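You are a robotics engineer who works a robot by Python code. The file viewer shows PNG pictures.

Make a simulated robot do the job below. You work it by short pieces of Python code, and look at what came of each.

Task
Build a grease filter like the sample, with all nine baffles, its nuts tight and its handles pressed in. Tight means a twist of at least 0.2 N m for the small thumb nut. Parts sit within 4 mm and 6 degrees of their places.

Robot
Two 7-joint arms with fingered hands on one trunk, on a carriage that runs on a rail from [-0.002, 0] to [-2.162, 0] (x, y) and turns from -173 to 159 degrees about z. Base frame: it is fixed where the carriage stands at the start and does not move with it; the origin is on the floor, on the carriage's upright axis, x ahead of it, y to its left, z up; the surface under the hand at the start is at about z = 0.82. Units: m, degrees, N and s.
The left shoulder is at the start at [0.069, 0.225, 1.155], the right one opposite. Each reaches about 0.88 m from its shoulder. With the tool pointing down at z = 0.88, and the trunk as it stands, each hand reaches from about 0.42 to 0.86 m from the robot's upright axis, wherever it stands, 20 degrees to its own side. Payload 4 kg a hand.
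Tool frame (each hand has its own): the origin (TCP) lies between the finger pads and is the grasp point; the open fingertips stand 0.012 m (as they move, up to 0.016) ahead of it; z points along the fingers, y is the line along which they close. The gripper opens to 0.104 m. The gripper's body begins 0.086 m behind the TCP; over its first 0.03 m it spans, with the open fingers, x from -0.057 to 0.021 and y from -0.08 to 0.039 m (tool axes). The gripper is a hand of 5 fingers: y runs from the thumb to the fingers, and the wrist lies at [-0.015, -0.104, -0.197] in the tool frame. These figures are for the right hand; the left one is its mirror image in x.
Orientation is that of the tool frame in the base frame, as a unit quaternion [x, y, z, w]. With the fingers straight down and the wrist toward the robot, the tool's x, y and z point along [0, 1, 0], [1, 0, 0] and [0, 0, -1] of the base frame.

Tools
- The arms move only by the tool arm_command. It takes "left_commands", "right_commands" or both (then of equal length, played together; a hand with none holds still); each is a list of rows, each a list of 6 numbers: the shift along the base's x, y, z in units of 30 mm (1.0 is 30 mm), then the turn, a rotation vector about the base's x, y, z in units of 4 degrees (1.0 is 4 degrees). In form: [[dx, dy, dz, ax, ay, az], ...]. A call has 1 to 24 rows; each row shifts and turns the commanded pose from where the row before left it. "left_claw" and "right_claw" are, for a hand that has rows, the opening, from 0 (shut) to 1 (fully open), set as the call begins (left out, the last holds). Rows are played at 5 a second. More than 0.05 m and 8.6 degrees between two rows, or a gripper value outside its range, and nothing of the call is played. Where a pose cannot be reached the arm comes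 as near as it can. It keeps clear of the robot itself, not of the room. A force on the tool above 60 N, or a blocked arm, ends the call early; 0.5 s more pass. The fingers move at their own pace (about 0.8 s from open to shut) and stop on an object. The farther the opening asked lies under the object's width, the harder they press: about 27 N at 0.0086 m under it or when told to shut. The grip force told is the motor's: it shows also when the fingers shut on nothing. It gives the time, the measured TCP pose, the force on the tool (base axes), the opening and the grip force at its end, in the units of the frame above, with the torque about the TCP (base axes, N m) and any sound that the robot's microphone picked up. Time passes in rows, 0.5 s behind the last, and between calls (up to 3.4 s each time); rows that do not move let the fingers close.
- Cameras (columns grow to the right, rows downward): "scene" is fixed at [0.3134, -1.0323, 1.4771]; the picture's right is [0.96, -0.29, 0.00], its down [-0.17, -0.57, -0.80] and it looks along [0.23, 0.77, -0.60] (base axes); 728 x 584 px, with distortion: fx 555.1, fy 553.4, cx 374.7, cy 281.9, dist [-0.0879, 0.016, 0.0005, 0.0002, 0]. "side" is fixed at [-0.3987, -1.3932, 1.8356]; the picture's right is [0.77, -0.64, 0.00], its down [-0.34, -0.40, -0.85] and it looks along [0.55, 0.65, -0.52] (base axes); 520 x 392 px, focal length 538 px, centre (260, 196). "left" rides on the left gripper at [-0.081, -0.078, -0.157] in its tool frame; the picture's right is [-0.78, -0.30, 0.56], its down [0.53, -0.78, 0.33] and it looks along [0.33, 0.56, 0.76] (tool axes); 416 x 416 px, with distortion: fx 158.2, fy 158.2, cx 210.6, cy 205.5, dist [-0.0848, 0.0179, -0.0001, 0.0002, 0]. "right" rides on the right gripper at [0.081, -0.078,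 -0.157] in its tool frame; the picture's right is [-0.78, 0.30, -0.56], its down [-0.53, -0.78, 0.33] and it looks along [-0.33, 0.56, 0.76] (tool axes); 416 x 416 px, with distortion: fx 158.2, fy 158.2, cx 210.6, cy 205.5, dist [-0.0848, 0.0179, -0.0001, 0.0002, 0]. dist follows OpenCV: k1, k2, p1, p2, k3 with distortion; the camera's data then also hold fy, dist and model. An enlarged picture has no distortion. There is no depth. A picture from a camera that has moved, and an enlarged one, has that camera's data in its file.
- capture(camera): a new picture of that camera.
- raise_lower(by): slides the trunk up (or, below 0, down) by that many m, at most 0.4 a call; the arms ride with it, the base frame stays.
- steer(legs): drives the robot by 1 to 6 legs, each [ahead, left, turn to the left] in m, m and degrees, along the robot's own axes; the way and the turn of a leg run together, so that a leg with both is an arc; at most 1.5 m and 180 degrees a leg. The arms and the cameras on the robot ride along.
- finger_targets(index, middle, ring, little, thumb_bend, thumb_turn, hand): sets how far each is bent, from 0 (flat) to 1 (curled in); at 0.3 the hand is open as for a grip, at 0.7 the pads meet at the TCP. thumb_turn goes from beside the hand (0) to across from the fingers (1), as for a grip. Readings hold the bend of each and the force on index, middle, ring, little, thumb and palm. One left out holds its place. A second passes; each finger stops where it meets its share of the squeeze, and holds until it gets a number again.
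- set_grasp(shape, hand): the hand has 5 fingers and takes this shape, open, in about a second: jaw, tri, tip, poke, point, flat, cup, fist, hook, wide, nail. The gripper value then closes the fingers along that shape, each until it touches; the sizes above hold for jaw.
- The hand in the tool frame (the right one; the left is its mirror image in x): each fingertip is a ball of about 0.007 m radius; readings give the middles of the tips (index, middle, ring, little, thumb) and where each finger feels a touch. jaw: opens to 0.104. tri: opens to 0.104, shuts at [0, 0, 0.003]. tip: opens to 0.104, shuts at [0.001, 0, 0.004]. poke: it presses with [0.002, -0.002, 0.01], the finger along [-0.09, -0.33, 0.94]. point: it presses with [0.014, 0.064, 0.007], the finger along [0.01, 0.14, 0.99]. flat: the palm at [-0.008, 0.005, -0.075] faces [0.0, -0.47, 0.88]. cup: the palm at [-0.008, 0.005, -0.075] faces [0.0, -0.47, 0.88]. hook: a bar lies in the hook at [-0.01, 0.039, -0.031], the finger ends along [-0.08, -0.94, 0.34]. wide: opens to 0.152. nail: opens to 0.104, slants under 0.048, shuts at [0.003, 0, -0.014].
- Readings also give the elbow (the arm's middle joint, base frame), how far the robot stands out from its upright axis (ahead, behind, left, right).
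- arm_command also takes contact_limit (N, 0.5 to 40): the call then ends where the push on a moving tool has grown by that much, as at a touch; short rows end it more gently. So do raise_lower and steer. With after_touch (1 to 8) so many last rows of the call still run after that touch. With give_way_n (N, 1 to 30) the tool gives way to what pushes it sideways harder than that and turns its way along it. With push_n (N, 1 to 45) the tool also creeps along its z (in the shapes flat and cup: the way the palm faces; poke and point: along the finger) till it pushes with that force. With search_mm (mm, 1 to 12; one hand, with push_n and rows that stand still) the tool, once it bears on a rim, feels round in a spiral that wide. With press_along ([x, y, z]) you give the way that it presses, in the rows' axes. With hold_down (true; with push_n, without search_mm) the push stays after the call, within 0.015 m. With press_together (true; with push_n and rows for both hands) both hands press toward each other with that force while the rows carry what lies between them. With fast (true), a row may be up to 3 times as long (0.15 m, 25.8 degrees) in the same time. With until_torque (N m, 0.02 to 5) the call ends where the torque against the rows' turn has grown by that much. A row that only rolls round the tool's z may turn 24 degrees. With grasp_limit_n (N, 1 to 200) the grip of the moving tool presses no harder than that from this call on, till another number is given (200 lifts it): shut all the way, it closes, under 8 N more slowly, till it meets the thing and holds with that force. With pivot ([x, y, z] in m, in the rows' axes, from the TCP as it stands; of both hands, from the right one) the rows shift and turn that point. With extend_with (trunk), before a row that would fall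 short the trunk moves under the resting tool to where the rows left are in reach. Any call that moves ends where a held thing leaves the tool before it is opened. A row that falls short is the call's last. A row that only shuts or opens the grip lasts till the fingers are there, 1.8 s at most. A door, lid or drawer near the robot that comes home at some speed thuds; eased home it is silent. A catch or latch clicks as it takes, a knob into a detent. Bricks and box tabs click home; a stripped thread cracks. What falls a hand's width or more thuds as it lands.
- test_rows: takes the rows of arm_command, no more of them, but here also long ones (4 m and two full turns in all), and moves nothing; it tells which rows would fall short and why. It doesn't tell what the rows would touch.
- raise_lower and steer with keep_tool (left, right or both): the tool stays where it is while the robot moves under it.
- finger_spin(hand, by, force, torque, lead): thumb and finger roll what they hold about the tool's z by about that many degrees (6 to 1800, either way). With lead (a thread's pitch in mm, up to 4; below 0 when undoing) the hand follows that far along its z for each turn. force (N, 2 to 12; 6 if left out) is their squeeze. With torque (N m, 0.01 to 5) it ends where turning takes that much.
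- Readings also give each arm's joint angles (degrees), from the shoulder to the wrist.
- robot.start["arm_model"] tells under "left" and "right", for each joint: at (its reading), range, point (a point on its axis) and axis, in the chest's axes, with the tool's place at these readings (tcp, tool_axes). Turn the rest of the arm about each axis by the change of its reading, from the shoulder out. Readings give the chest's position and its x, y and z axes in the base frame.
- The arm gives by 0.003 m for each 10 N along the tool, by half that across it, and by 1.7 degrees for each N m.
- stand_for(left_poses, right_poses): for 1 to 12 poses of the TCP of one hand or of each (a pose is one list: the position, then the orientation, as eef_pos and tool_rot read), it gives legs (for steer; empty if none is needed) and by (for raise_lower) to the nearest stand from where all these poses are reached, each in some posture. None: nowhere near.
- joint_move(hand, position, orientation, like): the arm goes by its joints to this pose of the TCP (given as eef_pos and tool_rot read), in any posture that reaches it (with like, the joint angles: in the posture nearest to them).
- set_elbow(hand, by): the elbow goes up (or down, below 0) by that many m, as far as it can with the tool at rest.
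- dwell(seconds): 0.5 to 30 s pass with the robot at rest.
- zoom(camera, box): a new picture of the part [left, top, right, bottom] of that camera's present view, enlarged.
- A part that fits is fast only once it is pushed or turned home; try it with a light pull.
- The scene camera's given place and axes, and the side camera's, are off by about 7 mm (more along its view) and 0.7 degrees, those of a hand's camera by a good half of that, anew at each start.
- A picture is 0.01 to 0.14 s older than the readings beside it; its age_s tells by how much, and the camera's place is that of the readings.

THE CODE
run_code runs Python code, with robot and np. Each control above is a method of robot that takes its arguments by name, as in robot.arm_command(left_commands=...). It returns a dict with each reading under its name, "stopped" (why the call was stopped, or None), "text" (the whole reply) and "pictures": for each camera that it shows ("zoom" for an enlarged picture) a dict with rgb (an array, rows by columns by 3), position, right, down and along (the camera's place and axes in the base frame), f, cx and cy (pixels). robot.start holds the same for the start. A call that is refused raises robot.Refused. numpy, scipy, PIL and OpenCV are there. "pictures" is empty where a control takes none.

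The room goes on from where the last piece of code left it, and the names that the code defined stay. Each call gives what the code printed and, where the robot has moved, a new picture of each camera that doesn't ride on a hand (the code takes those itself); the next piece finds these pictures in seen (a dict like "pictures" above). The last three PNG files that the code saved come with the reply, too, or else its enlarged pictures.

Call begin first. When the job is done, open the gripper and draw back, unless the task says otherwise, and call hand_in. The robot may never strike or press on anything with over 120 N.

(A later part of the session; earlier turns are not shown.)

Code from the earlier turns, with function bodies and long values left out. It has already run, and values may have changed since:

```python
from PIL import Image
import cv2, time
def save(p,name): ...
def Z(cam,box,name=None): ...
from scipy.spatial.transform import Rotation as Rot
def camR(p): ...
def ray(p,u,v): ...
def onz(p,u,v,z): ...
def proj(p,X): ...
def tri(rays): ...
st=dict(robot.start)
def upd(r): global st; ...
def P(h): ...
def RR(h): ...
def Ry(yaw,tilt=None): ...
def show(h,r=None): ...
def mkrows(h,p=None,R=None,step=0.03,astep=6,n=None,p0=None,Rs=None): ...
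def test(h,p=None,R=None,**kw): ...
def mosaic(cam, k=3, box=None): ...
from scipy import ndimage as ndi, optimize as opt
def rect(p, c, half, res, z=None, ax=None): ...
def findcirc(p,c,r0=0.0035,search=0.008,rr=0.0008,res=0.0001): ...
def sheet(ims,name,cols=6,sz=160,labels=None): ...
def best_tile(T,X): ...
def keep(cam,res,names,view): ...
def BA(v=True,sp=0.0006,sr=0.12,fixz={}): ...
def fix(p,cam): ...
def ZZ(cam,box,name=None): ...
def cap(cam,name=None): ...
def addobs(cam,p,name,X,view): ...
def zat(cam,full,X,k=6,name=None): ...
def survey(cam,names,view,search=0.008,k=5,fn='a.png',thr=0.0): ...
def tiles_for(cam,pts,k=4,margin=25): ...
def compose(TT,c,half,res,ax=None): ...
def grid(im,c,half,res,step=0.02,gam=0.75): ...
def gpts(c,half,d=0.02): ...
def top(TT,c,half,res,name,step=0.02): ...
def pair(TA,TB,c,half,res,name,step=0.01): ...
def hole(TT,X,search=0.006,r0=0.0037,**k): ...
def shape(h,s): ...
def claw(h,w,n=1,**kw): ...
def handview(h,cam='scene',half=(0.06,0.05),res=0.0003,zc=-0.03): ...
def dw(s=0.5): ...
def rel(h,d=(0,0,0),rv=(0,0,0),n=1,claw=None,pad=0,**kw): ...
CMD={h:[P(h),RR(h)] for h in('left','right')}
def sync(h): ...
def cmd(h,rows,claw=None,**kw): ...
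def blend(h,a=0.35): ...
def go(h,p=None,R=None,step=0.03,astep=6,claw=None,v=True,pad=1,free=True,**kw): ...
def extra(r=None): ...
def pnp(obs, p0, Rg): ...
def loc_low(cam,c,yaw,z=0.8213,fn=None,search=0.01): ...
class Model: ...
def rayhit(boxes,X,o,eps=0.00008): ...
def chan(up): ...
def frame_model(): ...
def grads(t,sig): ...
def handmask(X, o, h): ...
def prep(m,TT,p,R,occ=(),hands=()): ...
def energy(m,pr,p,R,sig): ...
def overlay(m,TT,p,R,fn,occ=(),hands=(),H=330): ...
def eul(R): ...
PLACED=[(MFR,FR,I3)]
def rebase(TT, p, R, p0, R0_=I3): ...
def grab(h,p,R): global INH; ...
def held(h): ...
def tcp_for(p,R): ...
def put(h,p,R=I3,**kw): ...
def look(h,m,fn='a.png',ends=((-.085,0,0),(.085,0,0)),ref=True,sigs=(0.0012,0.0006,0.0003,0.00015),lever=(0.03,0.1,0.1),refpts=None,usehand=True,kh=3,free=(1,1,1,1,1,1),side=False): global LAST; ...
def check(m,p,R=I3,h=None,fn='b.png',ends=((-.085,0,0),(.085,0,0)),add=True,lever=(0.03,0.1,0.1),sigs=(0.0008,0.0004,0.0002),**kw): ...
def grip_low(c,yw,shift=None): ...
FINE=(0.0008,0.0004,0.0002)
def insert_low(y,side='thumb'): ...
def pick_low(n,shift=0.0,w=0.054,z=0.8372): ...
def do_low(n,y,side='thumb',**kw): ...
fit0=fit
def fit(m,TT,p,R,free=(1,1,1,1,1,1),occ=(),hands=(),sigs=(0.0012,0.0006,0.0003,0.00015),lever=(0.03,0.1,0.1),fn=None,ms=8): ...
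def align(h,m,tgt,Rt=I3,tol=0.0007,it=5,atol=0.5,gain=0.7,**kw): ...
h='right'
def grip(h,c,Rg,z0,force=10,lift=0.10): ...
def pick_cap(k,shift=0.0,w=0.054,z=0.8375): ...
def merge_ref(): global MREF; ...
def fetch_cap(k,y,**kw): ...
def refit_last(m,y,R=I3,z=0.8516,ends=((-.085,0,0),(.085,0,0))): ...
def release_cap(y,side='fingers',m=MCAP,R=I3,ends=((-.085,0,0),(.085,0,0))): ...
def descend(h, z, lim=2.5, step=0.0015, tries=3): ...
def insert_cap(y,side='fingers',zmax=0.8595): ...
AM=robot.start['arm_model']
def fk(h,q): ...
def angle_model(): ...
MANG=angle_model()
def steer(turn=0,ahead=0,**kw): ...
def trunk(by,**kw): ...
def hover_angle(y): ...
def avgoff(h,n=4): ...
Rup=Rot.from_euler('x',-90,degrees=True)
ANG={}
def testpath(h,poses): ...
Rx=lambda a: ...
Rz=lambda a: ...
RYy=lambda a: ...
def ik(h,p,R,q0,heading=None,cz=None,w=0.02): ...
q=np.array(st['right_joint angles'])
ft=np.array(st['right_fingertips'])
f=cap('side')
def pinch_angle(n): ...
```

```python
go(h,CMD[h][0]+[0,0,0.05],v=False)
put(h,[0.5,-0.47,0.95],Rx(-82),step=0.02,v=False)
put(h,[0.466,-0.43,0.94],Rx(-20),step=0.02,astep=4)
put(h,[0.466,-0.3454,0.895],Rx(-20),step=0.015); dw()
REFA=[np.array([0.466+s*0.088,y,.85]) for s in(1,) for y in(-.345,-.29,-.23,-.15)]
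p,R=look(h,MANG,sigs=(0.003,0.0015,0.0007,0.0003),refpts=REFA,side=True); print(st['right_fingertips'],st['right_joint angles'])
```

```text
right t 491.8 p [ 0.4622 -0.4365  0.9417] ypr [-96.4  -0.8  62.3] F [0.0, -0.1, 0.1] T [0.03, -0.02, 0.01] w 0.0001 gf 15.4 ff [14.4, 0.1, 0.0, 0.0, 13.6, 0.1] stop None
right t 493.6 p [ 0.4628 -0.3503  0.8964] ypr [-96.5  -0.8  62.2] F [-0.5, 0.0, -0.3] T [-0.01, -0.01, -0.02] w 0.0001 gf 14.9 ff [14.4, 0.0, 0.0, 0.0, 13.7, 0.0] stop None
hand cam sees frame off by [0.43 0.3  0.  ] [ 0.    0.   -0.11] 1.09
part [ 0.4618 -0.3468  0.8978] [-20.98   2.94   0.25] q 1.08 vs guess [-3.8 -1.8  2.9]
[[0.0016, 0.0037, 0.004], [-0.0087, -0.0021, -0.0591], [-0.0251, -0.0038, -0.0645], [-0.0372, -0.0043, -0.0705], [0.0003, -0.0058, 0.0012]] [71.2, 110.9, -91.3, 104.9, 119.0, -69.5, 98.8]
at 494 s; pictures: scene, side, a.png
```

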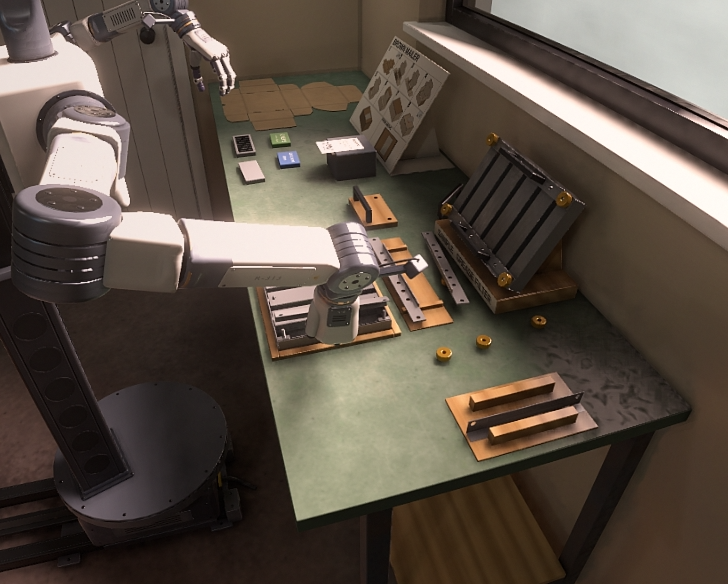

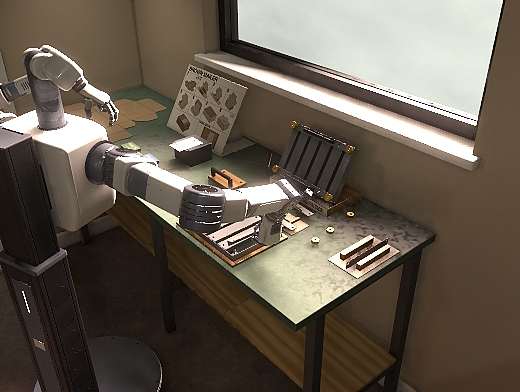

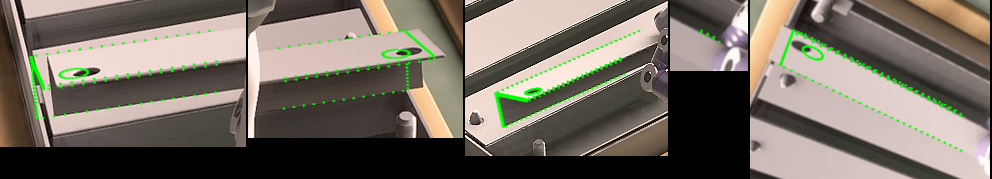

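```python
fit1=fit
def fit(m,TT,p,R,free=(1,1,1,1,1,1),occ=(),hands=(),sigs=(0.0012,0.0006,0.0003,0.00015),lever=(0.03,0.1,0.1),fn=None,ms=6):
    if sum(free)<=3: return fit1(m,TT,p,R,free,occ,hands,sigs,lever,fn,ms)
    p,R,q=fit0(m,TT,p,R,free,occ,hands,sigs,lever)
    pr=prep(m,TT,p,R,occ,hands); e=R.apply([1,0,0]); ds=np.arange(-.008,.0081,.0003)
    E=[energy(m,pr,p+e*d,R,0.0005) for d in ds]; p=p+e*ds[int(np.argmax(E))]
    return fit1(m,TT,p,R,free,occ,hands,(0.0008,0.0004,0.0002),lever,fn,ms)
p,R=look(h,MANG,sigs=(0.0015,0.0007,0.0003),refpts=REFA,side=True)
```

```text
hand cam sees frame off by [0.41 0.33 0.  ] [ 0.    0.   -0.12] 1.06
part [ 0.4618 -0.3469  0.8978] [-20.96   2.94   0.24] q 1.08 vs guess [ 0.1 -0.   0. ]
at 494 s; pictures: a.png
```

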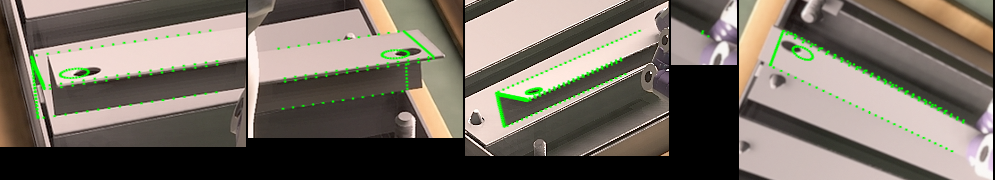

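```python
TSc,TH_=LAST; TSo=[t for t in TSc if t['cam']=='scene']
for d in([0.0042,0.0015,-0.003],[0.0042,0.005,-0.004],[0.0042,0,0]):
    a,b,q=fit(MANG,TSo+TH_,p+d,R,hands=[h],occ=PLACED,sigs=(0.001,0.0005,0.0003)); print(a,eul(b),q)
overlay(MANG,TSc+TH_,a,b,'a.png',PLACED,[h])
```

```text
[ 0.4661 -0.3438  0.8949] [-20.99   1.83  -1.08] 1.2426145863103495
[ 0.4661 -0.3439  0.895 ] [-20.96   1.84  -1.07] 1.242975343630463
[ 0.4661 -0.344   0.8951] [-20.97   1.89  -1.01] 1.2422838116320112
at 494 s; pictures: a.png
```

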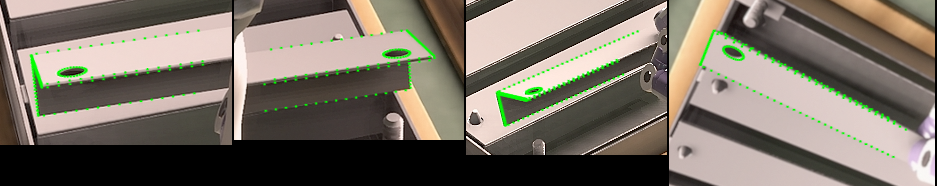

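```python
grab(h,a,b)
ok=align(h,MANG,np.array([0.466,-0.3452,0.879]),Rx(-20),tol=0.0006,atol=0.35,refpts=REFA,side=True); print(ok)
if ok:
    descend(h,0.872); dw(); p,R=look(h,MANG,sigs=FINE,refpts=REFA,side=True,fn='b.png')
```

```text
hand cam sees frame off by [-0.63 -1.11  0.  ] [0.   0.   0.03] 1.13
part [ 0.4666 -0.3439  0.8782] [-20.06   0.2    0.18] q 1.17 vs guess [ 0.6  1.3 -0.8]
hand cam sees frame off by [ 0.74 -1.37  0.  ] [ 0.    0.   -0.14] 1.13
part [ 0.4665 -0.3444  0.8786] [-20.1    0.18   0.17] q 1.15 vs guess [ 0.3  0.4 -0.1]
hand cam sees frame off by [0.08 2.3  0.  ] [ 0.    0.   -0.26] 1.08
part [ 0.4653 -0.3462  0.8795] [-19.77  -0.52  -0.45] q 1.12 vs guess [-0.9 -1.3  0.6]
hand cam sees frame off by [0.22 0.79 0.  ] [ 0.    0.   -0.05] 1.09
part [ 0.4665 -0.3452  0.8787] [-20.09   0.13   0.07] q 1.16 vs guess [ 0.7  0.3 -0.4]
True
right t 500.4 p [ 0.4639 -0.3516  0.8743] ypr [-94.4  -0.5  63.2] F [-0.1, 0.2, -0.6] T [-0.01, -0.01, 0.01] w 0.0001 gf 15.4 ff [13.9, 0.0, 0.0, 0.0, 13.2, 0.1] stop None
hand cam sees frame off by [ 0.77 -1.08  0.  ] [0.   0.   0.22] 1.07
part [ 0.4663 -0.3442  0.8719] [-24.23  -3.12   0.71] q 1.24 vs guess [-0.2  0.9 -0.1]
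at 501 s; pictures: scene, side, a.png, b.png
```

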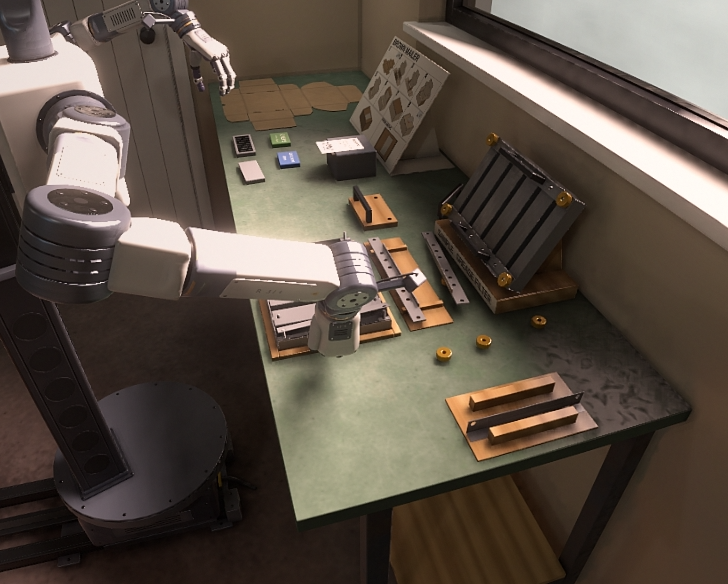

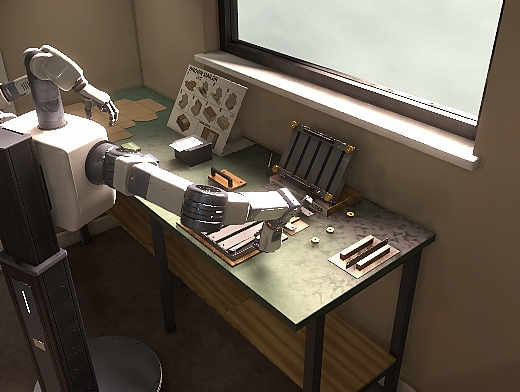

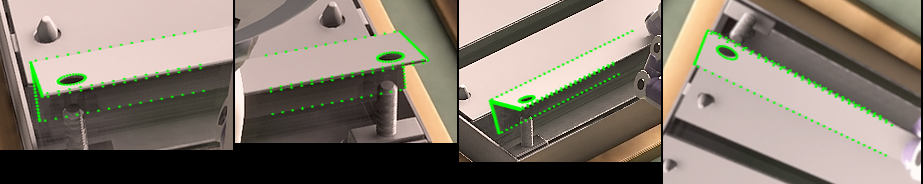

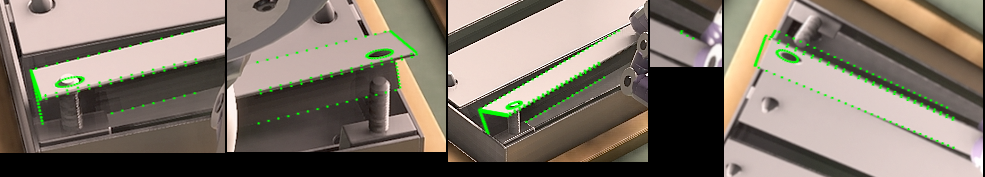

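```python
def crops(specs,fn,sz=330):
    ims=[]
    for cam,X,half in specs:
        f=cap(cam); t=zat(cam,f,np.array(X),6); u,v=proj(t,np.array(X))[0]; d=np.linalg.norm(np.array(X)-t['position']); r=half*t['f']/d
        M=np.array([[sz/2/r,0,sz/2-u*sz/2/r],[0,sz/2/r,sz/2-v*sz/2/r]]); im=cv2.warpAffine(t['rgb'],M,(sz,sz),flags=cv2.INTER_CUBIC); ims.append((255*(im/255.)**0.75).astype(np.uint8))
    Image.fromarray(np.hstack(ims)).save(fn)
crops([('scene',[0.378,-0.343,0.862],0.022),('scene',[0.554,-0.343,0.864],0.022),('right',[0.554,-0.34,0.864],0.025)],'a.png')
show(h); print(st['right_fingertips'])
```

```text
right t 500.9 p [ 0.4638 -0.3516  0.8743] ypr [-94.4  -0.5  63.2] F [0.0, 0.2, -1.5] T [-0.01, -0.02, -0.04] w 0.0001 gf 15.3 ff [14.0, 0.0, 0.0, 0.1, 13.1, 0.1] stop None
[[0.002, 0.0037, 0.003], [-0.0087, -0.0021, -0.0591], [-0.0251, -0.0038, -0.0645], [-0.0372, -0.0043, -0.0705], [-0.0003, -0.0068, 0.0032]]
at 501 s; pictures: a.png
```

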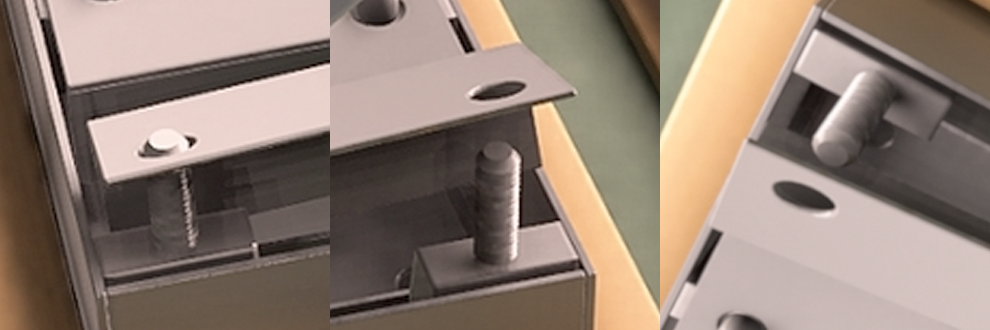

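```python
go(h,CMD[h][0]+[-0.0005,0,0.007],step=0.002,free=False); dw()
INH_old=INH
best=None
pg,Rg=held(h)
TSc=tiles_for('scene',[pg+[s*.085,0,0] for s in(-1,1)],k=6,margin=70)+tiles_for('side',[pg+[-.085,0,0]],k=6)
def look2(h,m,cands,fn='a.png',refpts=None,side=True,**kw):
    p,R=look(h,m,sigs=FINE,fn=None,refpts=refpts,side=side,**kw); TT=LAST[0]+LAST[1]; best=None
    for dp,dr in [([0,0,0],[0,0,0])]+cands:
        a,b,q=fit(m,TT,p+dp,Rot.from_rotvec(np.radians(dr))*R,hands=[h],occ=PLACED,sigs=FINE,ms=2)
        if best is None or q>best[2]: best=(a,b,q)
    print('best',best[0],eul(best[1]),round(best[2],2)); grab(h,*best[:2]); overlay(m,TT,*best[:2],fn,PLACED,[h]); return best[:2]
p,R=look2(h,MANG,[([0,0,0],[2,1.5,0]),([0,0,0],[4,3,0])],refpts=REFA)
```

```text
right t 502.0 p [ 0.4632 -0.3518  0.8831] ypr [-94.3  -0.6  63.2] F [1.3, 0.8, -1.2] T [-0.03, 0.02, -0.03] w 0.0001 gf 15.0 ff [14.0, 0.0, 0.2, 0.1, 13.3, 0.0] stop None
hand cam sees frame off by [-0.02 -0.35  0.  ] [ 0.    0.   -0.08] 1.11
part [ 0.4665 -0.3446  0.8803] [-24.02  -1.8    1.49] q 1.09 vs guess [ 0.8 -0.3  1.5]
best [ 0.4665 -0.3446  0.8804] [-24.06  -1.81   1.48] 1.09
at 503 s; pictures: scene, side, a.png
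```

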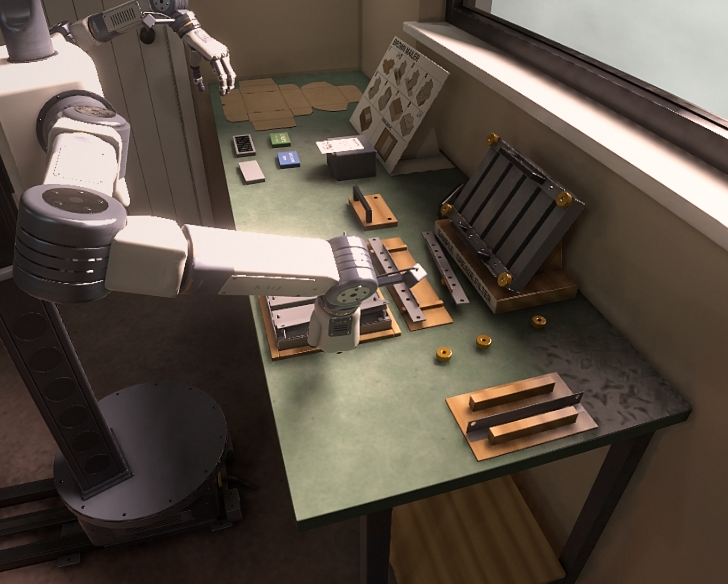

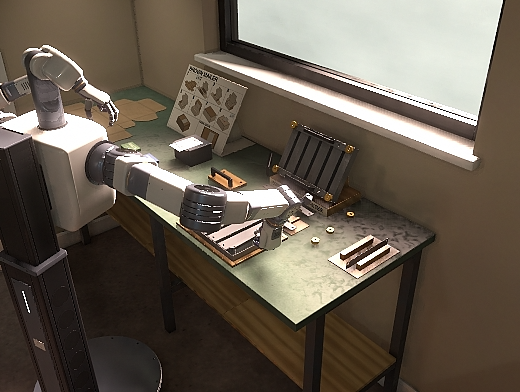

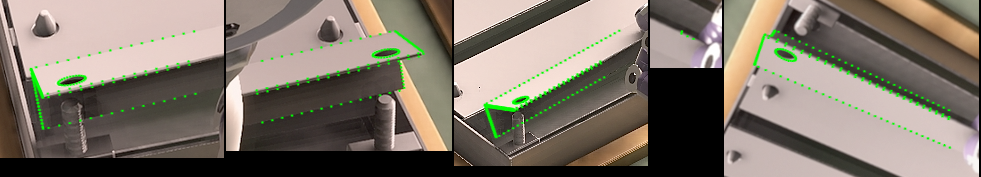

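```python
ok=align(h,MANG,np.array([0.4657,-0.3452,0.8795]),Rx(-22),tol=0.0005,atol=0.3,refpts=REFA,side=True,gain=0.6,it=6); print(ok)
if ok:
    descend(h,0.8725); dw(); p,R=look(h,MANG,sigs=FINE,refpts=REFA,side=True,fn='a.png')
crops([('scene',[0.378,-0.343,0.862],0.022),('scene',[0.554,-0.343,0.864],0.022),('right',[0.554,-0.34,0.864],0.025)],'b.png')
```

```text
hand cam sees frame off by [0.27 1.58 0.  ] [ 0.    0.   -0.15] 1.08
part [ 0.4656 -0.345   0.8798] [-22.01  -0.43  -0.54] q 1.12 vs guess [-0.1  0.2  0.3]
hand cam sees frame off by [ 1.23 -0.88  0.  ] [ 0.    0.   -0.19] 1.09
part [ 0.4653 -0.345   0.8792] [-21.77   0.01   0.09] q 1.14 vs guess [-0.4  0.1 -0.4]
True
right t 506.0 p [ 0.4629 -0.3522  0.8751] ypr [-96.7  -0.8  65.3] F [0.0, -0.4, -0.5] T [0.01, -0.04, 0.01] w 0.0001 gf 15.3 ff [14.9, 0.0, 0.0, 0.0, 14.0, 0.0] stop None
hand cam sees frame off by [ 1.31 -1.91  0.  ] [0.   0.   0.16] 1.09
part [ 0.4656 -0.3455  0.8725] [-21.25   0.97  -0.04] q 1.17 vs guess [ 0.4 -0.5 -0. ]
at 507 s; pictures: scene, side, a.png, b.png
```

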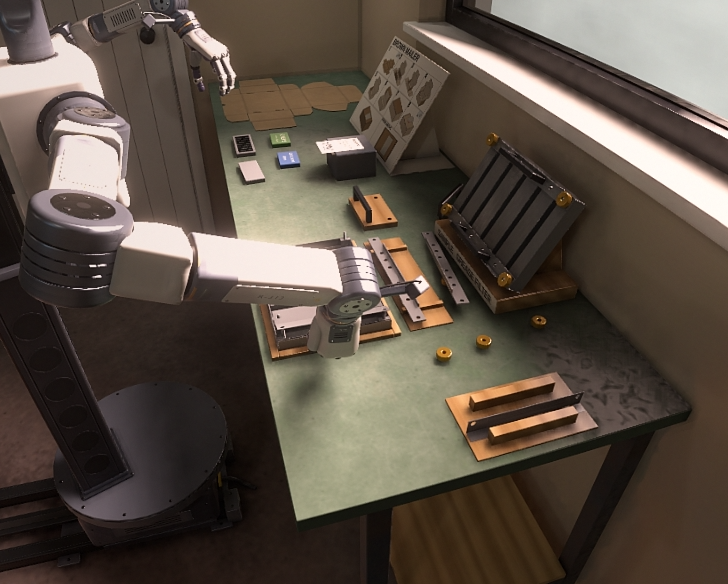

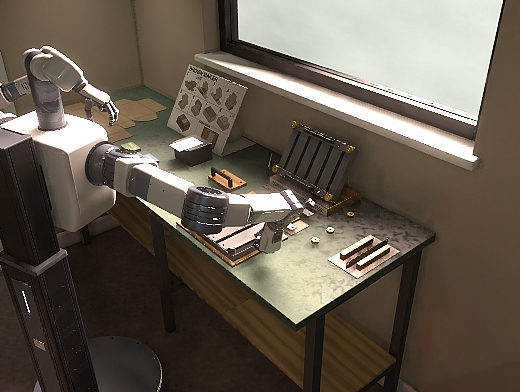

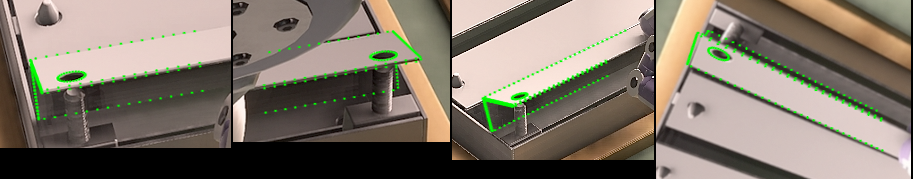

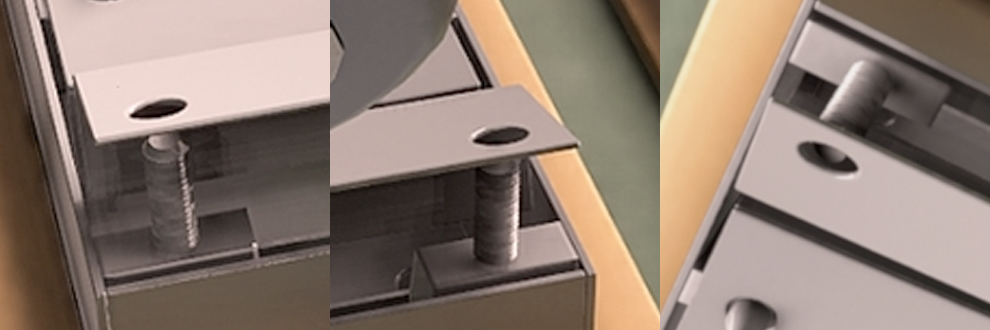

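```python
go(h,CMD[h][0]+[0.0005,0.0002,0],free=False,v=False)
descend(h,0.8675,step=0.001); dw(); p,R=look(h,MANG,sigs=FINE,refpts=REFA,side=True,fn='a.png')
crops([('scene',[0.378,-0.343,0.862],0.022),('scene',[0.554,-0.343,0.864],0.022),('right',[0.554,-0.34,0.864],0.025)],'b.png')
```

```text
right t 508.3 p [ 0.4642 -0.3532  0.8694] ypr [-96.7  -0.6  65.2] F [-0.3, 0.4, -0.6] T [0.01, 0.0, -0.01] w 0.0001 gf 15.1 ff [14.7, 0.1, 0.0, 0.1, 14.2, 0.0] stop None
hand cam sees frame off by [ 1.76 -0.02  0.  ] [ 0.    0.   -0.15] 1.06
part [ 0.466  -0.3454  0.8671] [-21.16  -1.43  -0.  ] q 1.33 vs guess [-0.1 -0.1 -0.4]
at 509 s; pictures: scene, side, a.png, b.png
```

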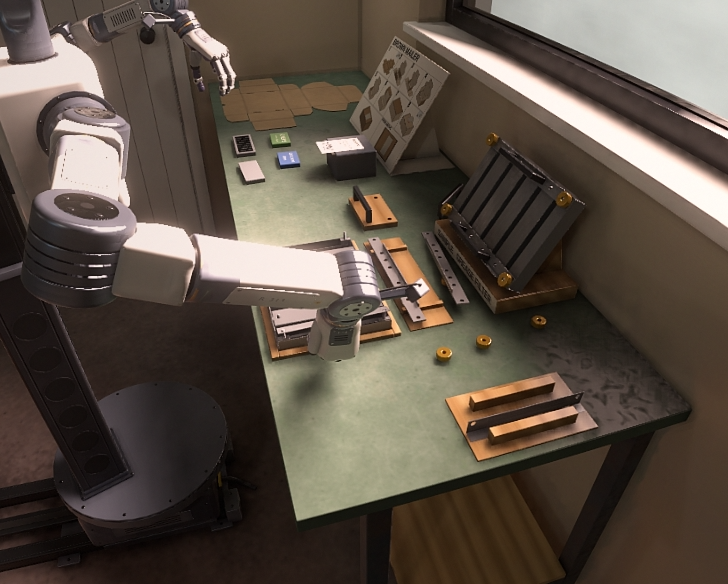

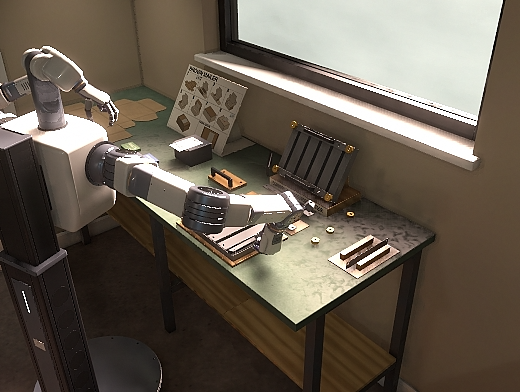

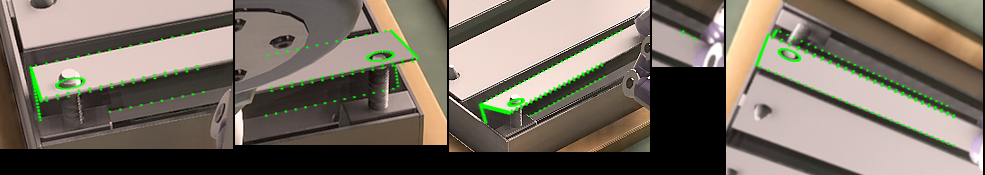

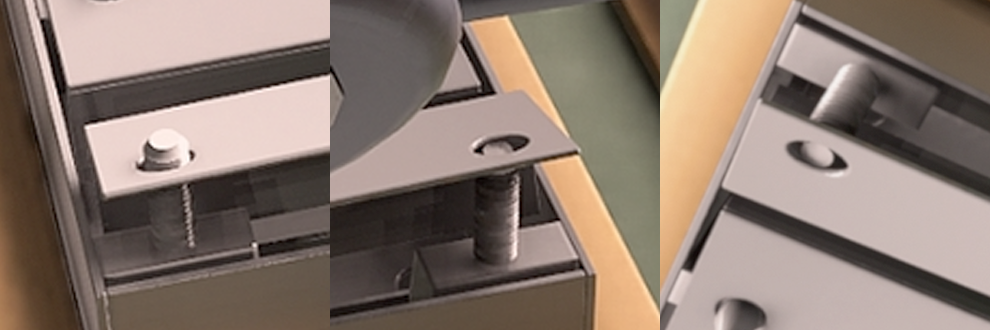

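```python
go(h,CMD[h][0]+[-0.0002,0.0,0],free=False,v=False)
descend(h,0.8635,step=0.001); dw(); p,R=look(h,MANG,sigs=FINE,refpts=REFA,side=True,fn=None)
crops([('scene',[0.378,-0.343,0.862],0.022),('scene',[0.554,-0.343,0.864],0.022),('right',[0.554,-0.34,0.864],0.025)],'b.png'); print(st['right_fingertips'])
```

```text
right t 510.4 p [ 0.4623 -0.3549  0.8655] ypr [-96.7  -0.6  65.2] F [0.1, -0.2, -0.6] T [-0.01, 0.0, -0.02] w 0.0001 gf 14.7 ff [14.5, 0.0, 0.0, 0.1, 14.2, 0.0] stop None
hand cam sees frame off by [-0.54  0.81  0.  ] [ 0.    0.   -0.06] 1.12
part [ 0.4653 -0.3463  0.8644] [-20.61  -3.91  -0.5 ] q 1.36 vs guess [-0.5 -0.9  0.9]
[[0.0022, 0.004, 0.004], [-0.0087, -0.0021, -0.0591], [-0.0251, -0.0038, -0.0645], [-0.0372, -0.0043, -0.0705], [0.0008, -0.0064, 0.0015]]
at 511 s; pictures: scene, side, b.png
```

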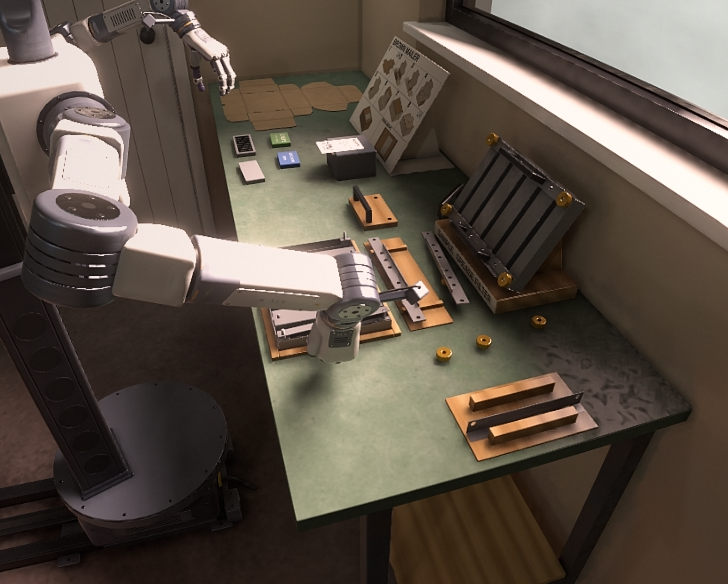

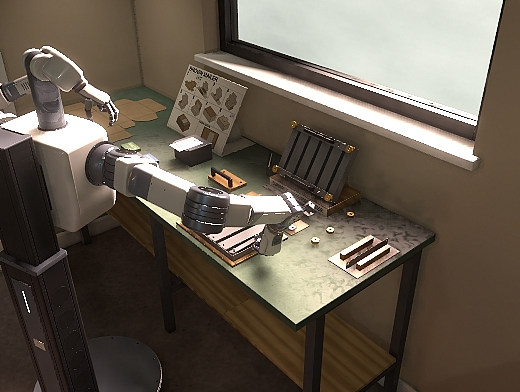

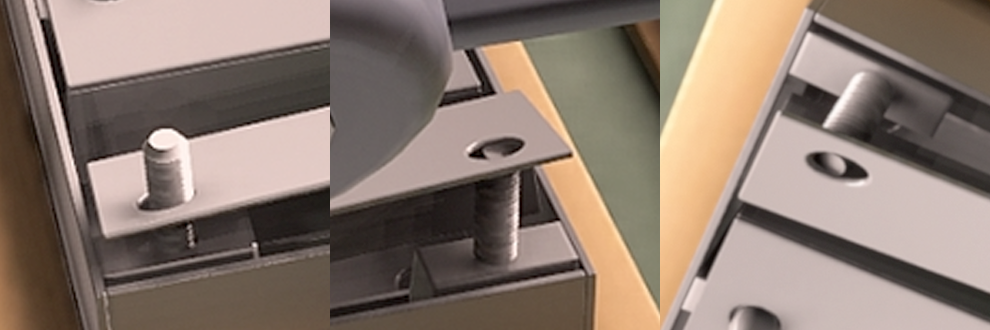

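```python
go(h,CMD[h][0]+[0.0004,0.0,0.002],free=False,v=False)
go(h,CMD[h][0]+[0.0,0.0012,0.0],Rz(0.7)*CMD[h][1],free=False); dw()
p,R=look2(h,MANG,[([0,0,0],[0,2,0]),([0,0,0],[0,4,0])],refpts=REFA)
crops([('scene',[0.378,-0.343,0.862],0.022),('scene',[0.554,-0.343,0.864],0.022),('right',[0.554,-0.34,0.864],0.025)],'b.png'); print(st['right_fingertips'])
```

```text
right t 512.0 p [ 0.4636 -0.3512  0.8669] ypr [-96.5  -0.3  65.2] F [0.4, -0.8, -1.2] T [0.02, 0.0, -0.05] w 0.0001 gf 15.0 ff [14.7, 0.1, 0.0, 0.0, 13.9, 0.0] stop None
hand cam sees frame off by [ 0.15 -0.16  0.  ] [0.   0.   0.17] 1.09
part [ 0.4656 -0.344   0.8647] [-21.1   -1.19   0.99] q 1.31 vs guess [ 0.   1.1 -1.7]
best [ 0.4656 -0.344   0.8647] [-21.1   -1.18   0.99] 1.31
[[0.0022, 0.004, 0.004], [-0.0087, -0.0021, -0.0591], [-0.0251, -0.0038, -0.0645], [-0.0372, -0.0043, -0.0705], [0.0008, -0.0064, 0.0015]]
at 513 s; pictures: scene, side, a.png, b.png
```

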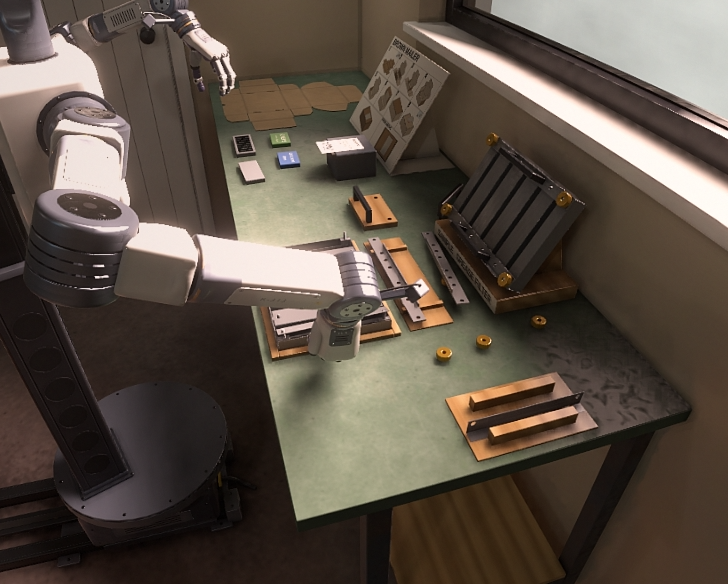

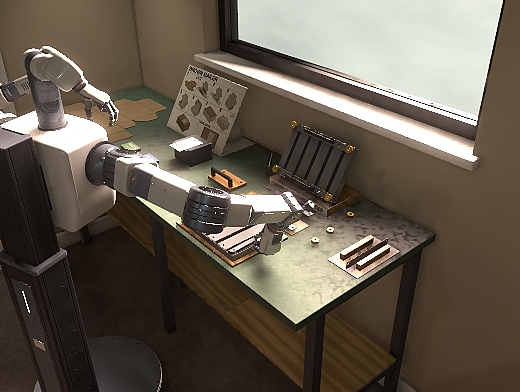

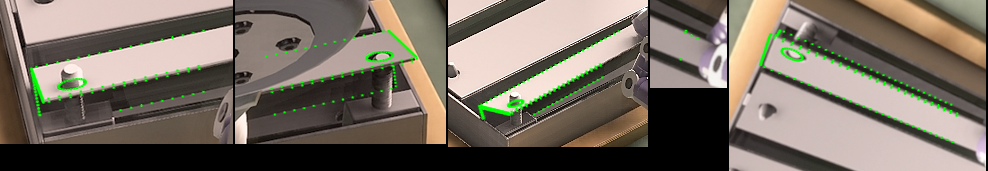

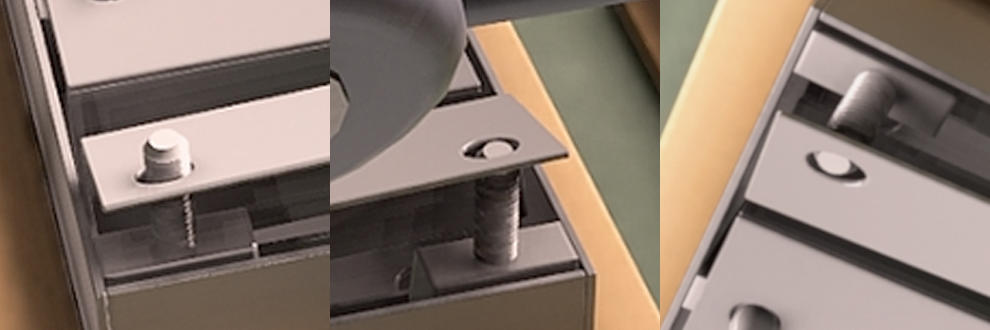

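```python
go(h,CMD[h][0]+[0.0004,-0.0005,0.0],RYy(1.5)*Rz(-0.2)*CMD[h][1],free=False,v=False)
descend(h,0.8615,step=0.001); dw()
p,R=look2(h,MANG,[([0,0,0],[0,2,0]),([0,0,0],[0,-2,0])],refpts=REFA)
crops([('scene',[0.378,-0.343,0.862],0.022),('scene',[0.554,-0.343,0.864],0.022),('right',[0.554,-0.34,0.864],0.025)],'b.png'); print(st['right_fingertips'])
```

```text
right t 514.3 p [ 0.4633 -0.3525  0.8654] ypr [-97.9   0.4  65.3] F [-0.8, 0.0, -0.8] T [-0.01, 0.01, 0.01] w 0.0001 gf 14.8 ff [13.4, 0.0, 0.1, 0.0, 13.0, 0.0] stop None
hand cam sees frame off by [ 2.37 -1.8   0.  ] [ 0.   0.  -0.2] 1.11
part [ 0.4662 -0.3438  0.8614] [-20.03   2.67   1.08] q 1.29 vs guess [ 0.2  0.7 -0.1]
best [ 0.4662 -0.3438  0.8614] [-20.03   2.66   1.08] 1.29
[[0.0025, 0.0049, 0.0043], [-0.0087, -0.0021, -0.0591], [-0.0251, -0.0038, -0.0645], [-0.0372, -0.0043, -0.0705], [0.0008, -0.0062, 0.0013]]
at 515 s; pictures: scene, side, a.png, b.png
```

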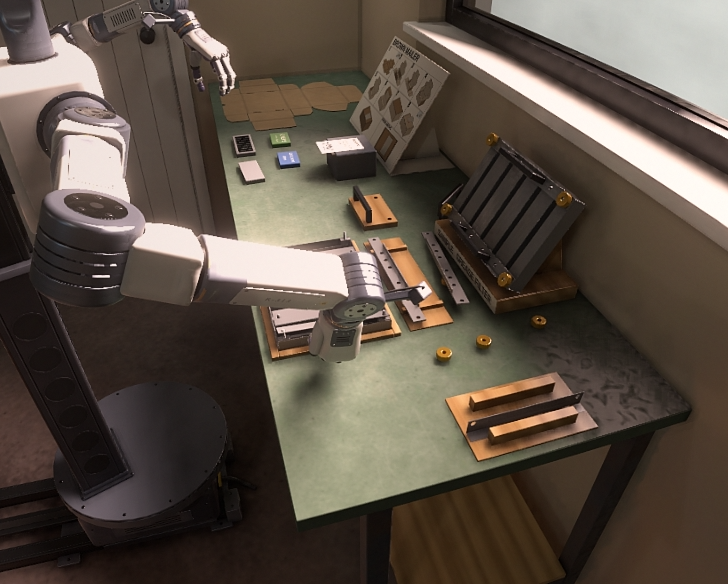

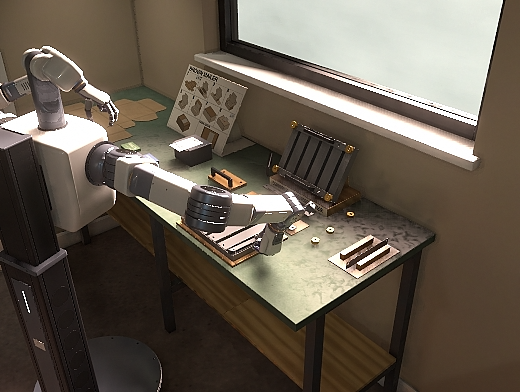

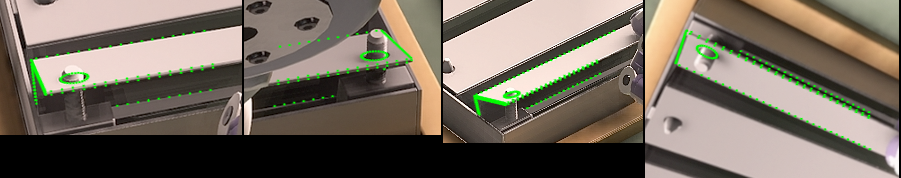

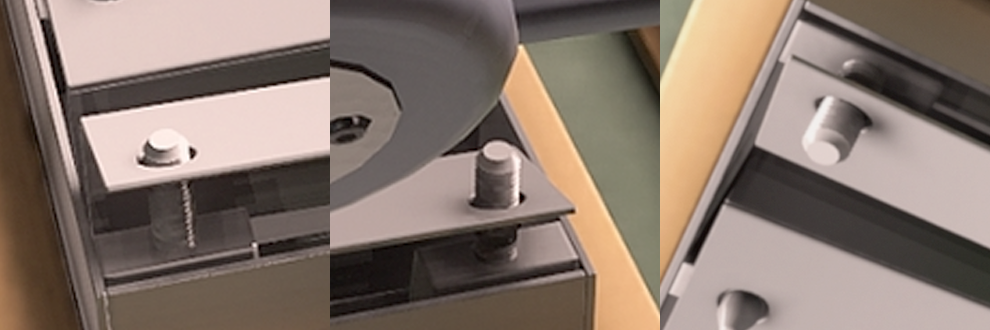

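```python
go(h,CMD[h][0]+[0.0,0.0,-0.0005],RYy(-2.2)*CMD[h][1],free=False,v=False,astep=0.8)
descend(h,0.859,step=0.001,tries=1); dw(); show(h)
crops([('scene',[0.378,-0.343,0.862],0.022),('scene',[0.554,-0.343,0.864],0.022),('right',[0.554,-0.34,0.864],0.025)],'a.png')
```

```text
right t 517.1 p [ 0.4634 -0.3526  0.8637] ypr [-95.9  -0.5  65.2] F [0.3, 0.3, 0.9] T [-0.01, -0.02, 0.02] w 0.0002 gf 14.8 ff [16.7, 0.0, 0.0, 0.1, 14.6, 0.1] stop stopped in row 2 (right hand): the force on the tool changed by as much as was asked; the commanded pose now lies on the row's line, as far along as the tool got
  mean force [0.2, -0.4, 0.6] part z 0.861
right t 518.2 p [ 0.4634 -0.3526  0.8637] ypr [-95.9  -0.5  65.2] F [-0.6, -0.6, 0.0] T [-0.02, 0.01, -0.04] w 0.0002 gf 14.9 ff [16.8, 0.0, 0.0, 0.1, 14.6, 0.0] stop None
at 518 s; pictures: scene, side, a.png
```

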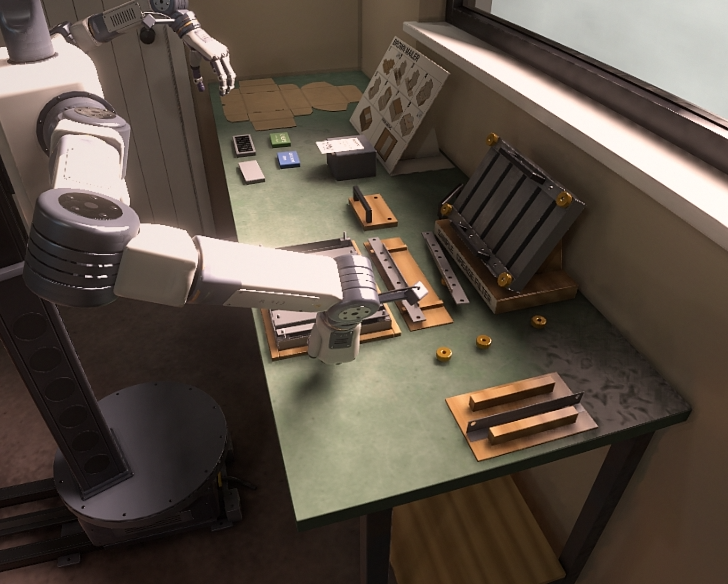

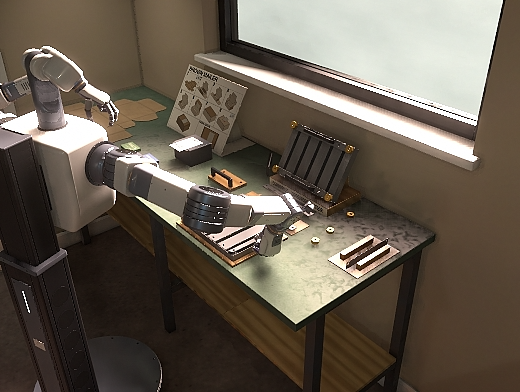

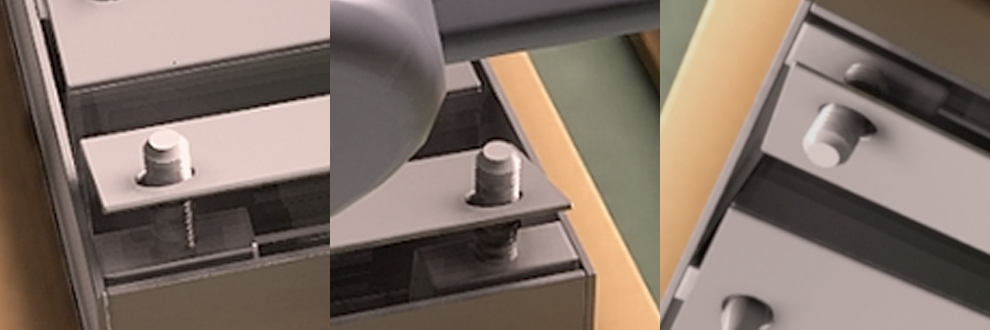

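```python
claw(h,0.0,3,grasp_limit_n=2); show(h)
r=rel(h,[0,-0.02,0.001],n=8); show(h); extra()
rel(h,[0,-0.03,0.02],n=3,claw=0.012/0.104); 
go(h,[0.466,-0.47,0.93]); 
crops([('scene',[0.378,-0.343,0.855],0.022),('scene',[0.554,-0.343,0.855],0.022),('right',[0.554,-0.34,0.855],0.025)],'a.png')
```

```text
right t 519.3 p [ 0.4635 -0.3526  0.8641] ypr [-95.9  -0.6  65.2] F [0.4, -0.4, 3.0] T [-0.05, -0.01, 0.0] w 0.0001 gf 2.7 ff [7.8, 0.1, 0.0, 0.0, 3.5, 0.1] stop None
right t 521.2 p [ 0.4638 -0.373   0.8641] ypr [-96.   -0.6  65.3] F [0.6, 0.7, -0.3] T [0.02, 0.04, -0.02] w 0.0001 gf 1.9 ff [0.0, 0.0, 0.0, 0.1, 0.0, 0.0] stop None
[]
right t 523.3 p [ 0.4653 -0.4695  0.9302] ypr [-95.9  -0.5  65.4] F [0.4, 0.1, -0.4] T [0.01, 0.0, 0.03] w 0.011 gf 0.0 ff [0.0, 0.0, 0.0, 0.0, 0.1, 0.0] stop None
at 523 s; pictures: scene, side, a.png
```

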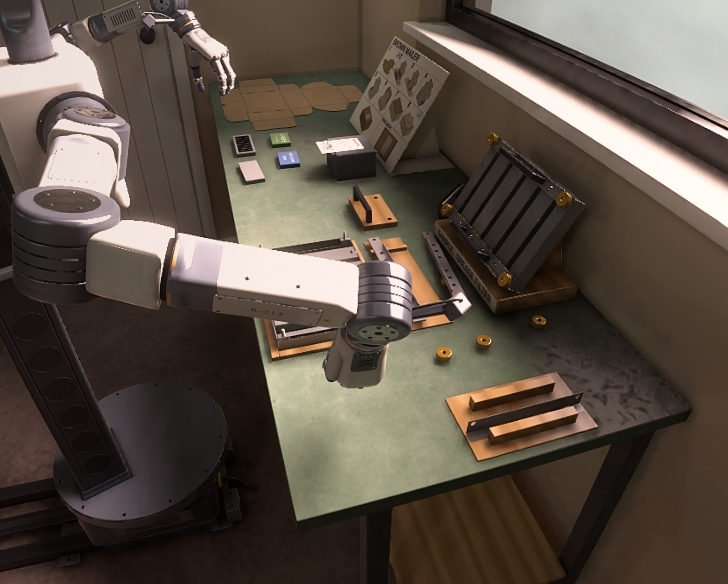

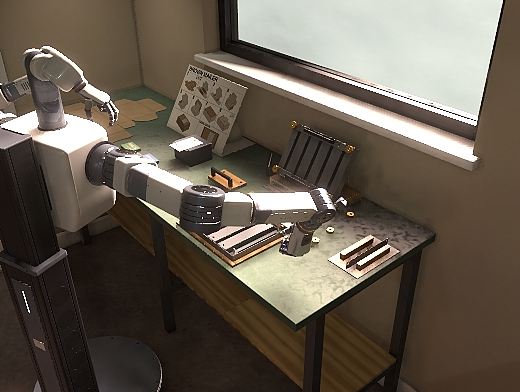

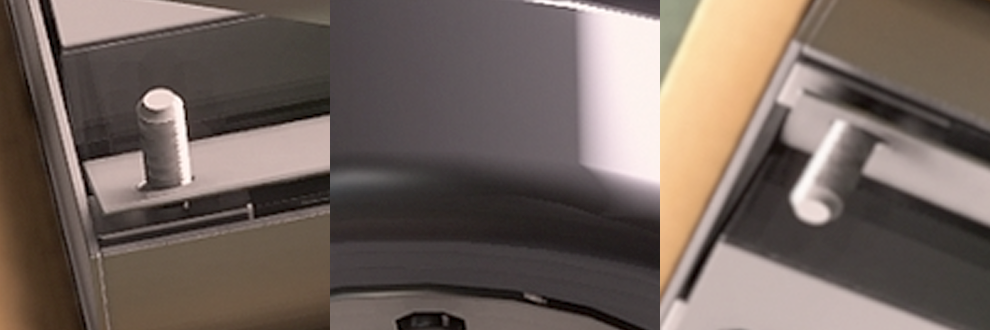

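```python
go(h,[.56,-.52,.96],Ry(-90),v=False)
ok=pinch_angle('2')
p,R=check(MANG,np.array([0.466,-0.3454,0.853]),Rx(-27),fn='b.png',sigs=(0.001,0.0005,0.0002)); merge_ref()
```

```text
right t 529.8 p [ 0.6959 -0.5958  0.8734] ypr [-89.8   0.    0.1] F [-0.6, -0.1, 0.5] T [0.0, -0.01, -0.02] w 0.011 gf 0.2 ff [0.1, 0.0, 0.0, 0.0, 0.0, 0.1] stop None
[[ 0.0005 -0.001  -0.0004]
 [ 0.0015 -0.0002 -0.0001]
 [ 0.0004 -0.0001 -0.0012]]
[[-0.0003, 0.0134, 0.0047], [-0.0086, -0.0038, -0.0469], [-0.0244, -0.007, -0.0561], [-0.0361, -0.0082, -0.0618], [-0.0004, -0.0145, 0.0031]]
right t 536.5 p [ 0.6959 -0.5957  0.8534] ypr [-89.8  -0.1   0.1] F [0.0, 1.6, 1.3] T [0.02, -0.01, -0.02] w 0.0103 gf 0.0 ff [2.2, 0.0, 0.1, 0.0, 0.1, 0.1] stop stopped in row 11 (right hand): the force on the tool changed by as much as was asked; the commanded pose now lies on the row's line, as far along as the tool got
right t 538.6 p [ 0.6952 -0.5975  0.8536] ypr [-89.8   0.1   0.1] F [-1.5, -3.1, -1.1] T [-0.02, 0.01, -0.02] w 0.0 gf 14.9 ff [14.7, 0.0, 0.1, 0.1, 11.6, 0.1] stop None
[[0.0018, 0.0053, 0.0043], [-0.008, -0.0015, -0.058], [-0.0254, -0.0052, -0.064], [-0.0368, -0.0064, -0.0699], [-0.0001, -0.0052, 0.002]]
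right t 541.7 p [ 0.6947 -0.5934  0.8975] ypr [-89.7   0.    0.1] F [0.3, -0.6, -0.2] T [0.04, -0.02, -0.02] w 0.0 gf 14.9 ff [0.1, 0.0, 0.0, 0.0, 0.1, 0.0] stop None
part [ 0.6939 -0.5899  0.8804] [-68.8    0.85   0.63] q 0.73 vs guess [-1.   3.9 -9.7]
[[0.0021, 0.0031, 0.0037], [-0.0082, -0.0031, -0.0594], [-0.0254, -0.0052, -0.064], [-0.0366, -0.0056, -0.0711], [-0.0009, -0.0008, 0.0008]]
seated [ 0.4647 -0.3419  0.8507] [-27.51  -1.58  -1.91] 1.47
at 542 s; pictures: scene, side, a.png, b.png
```

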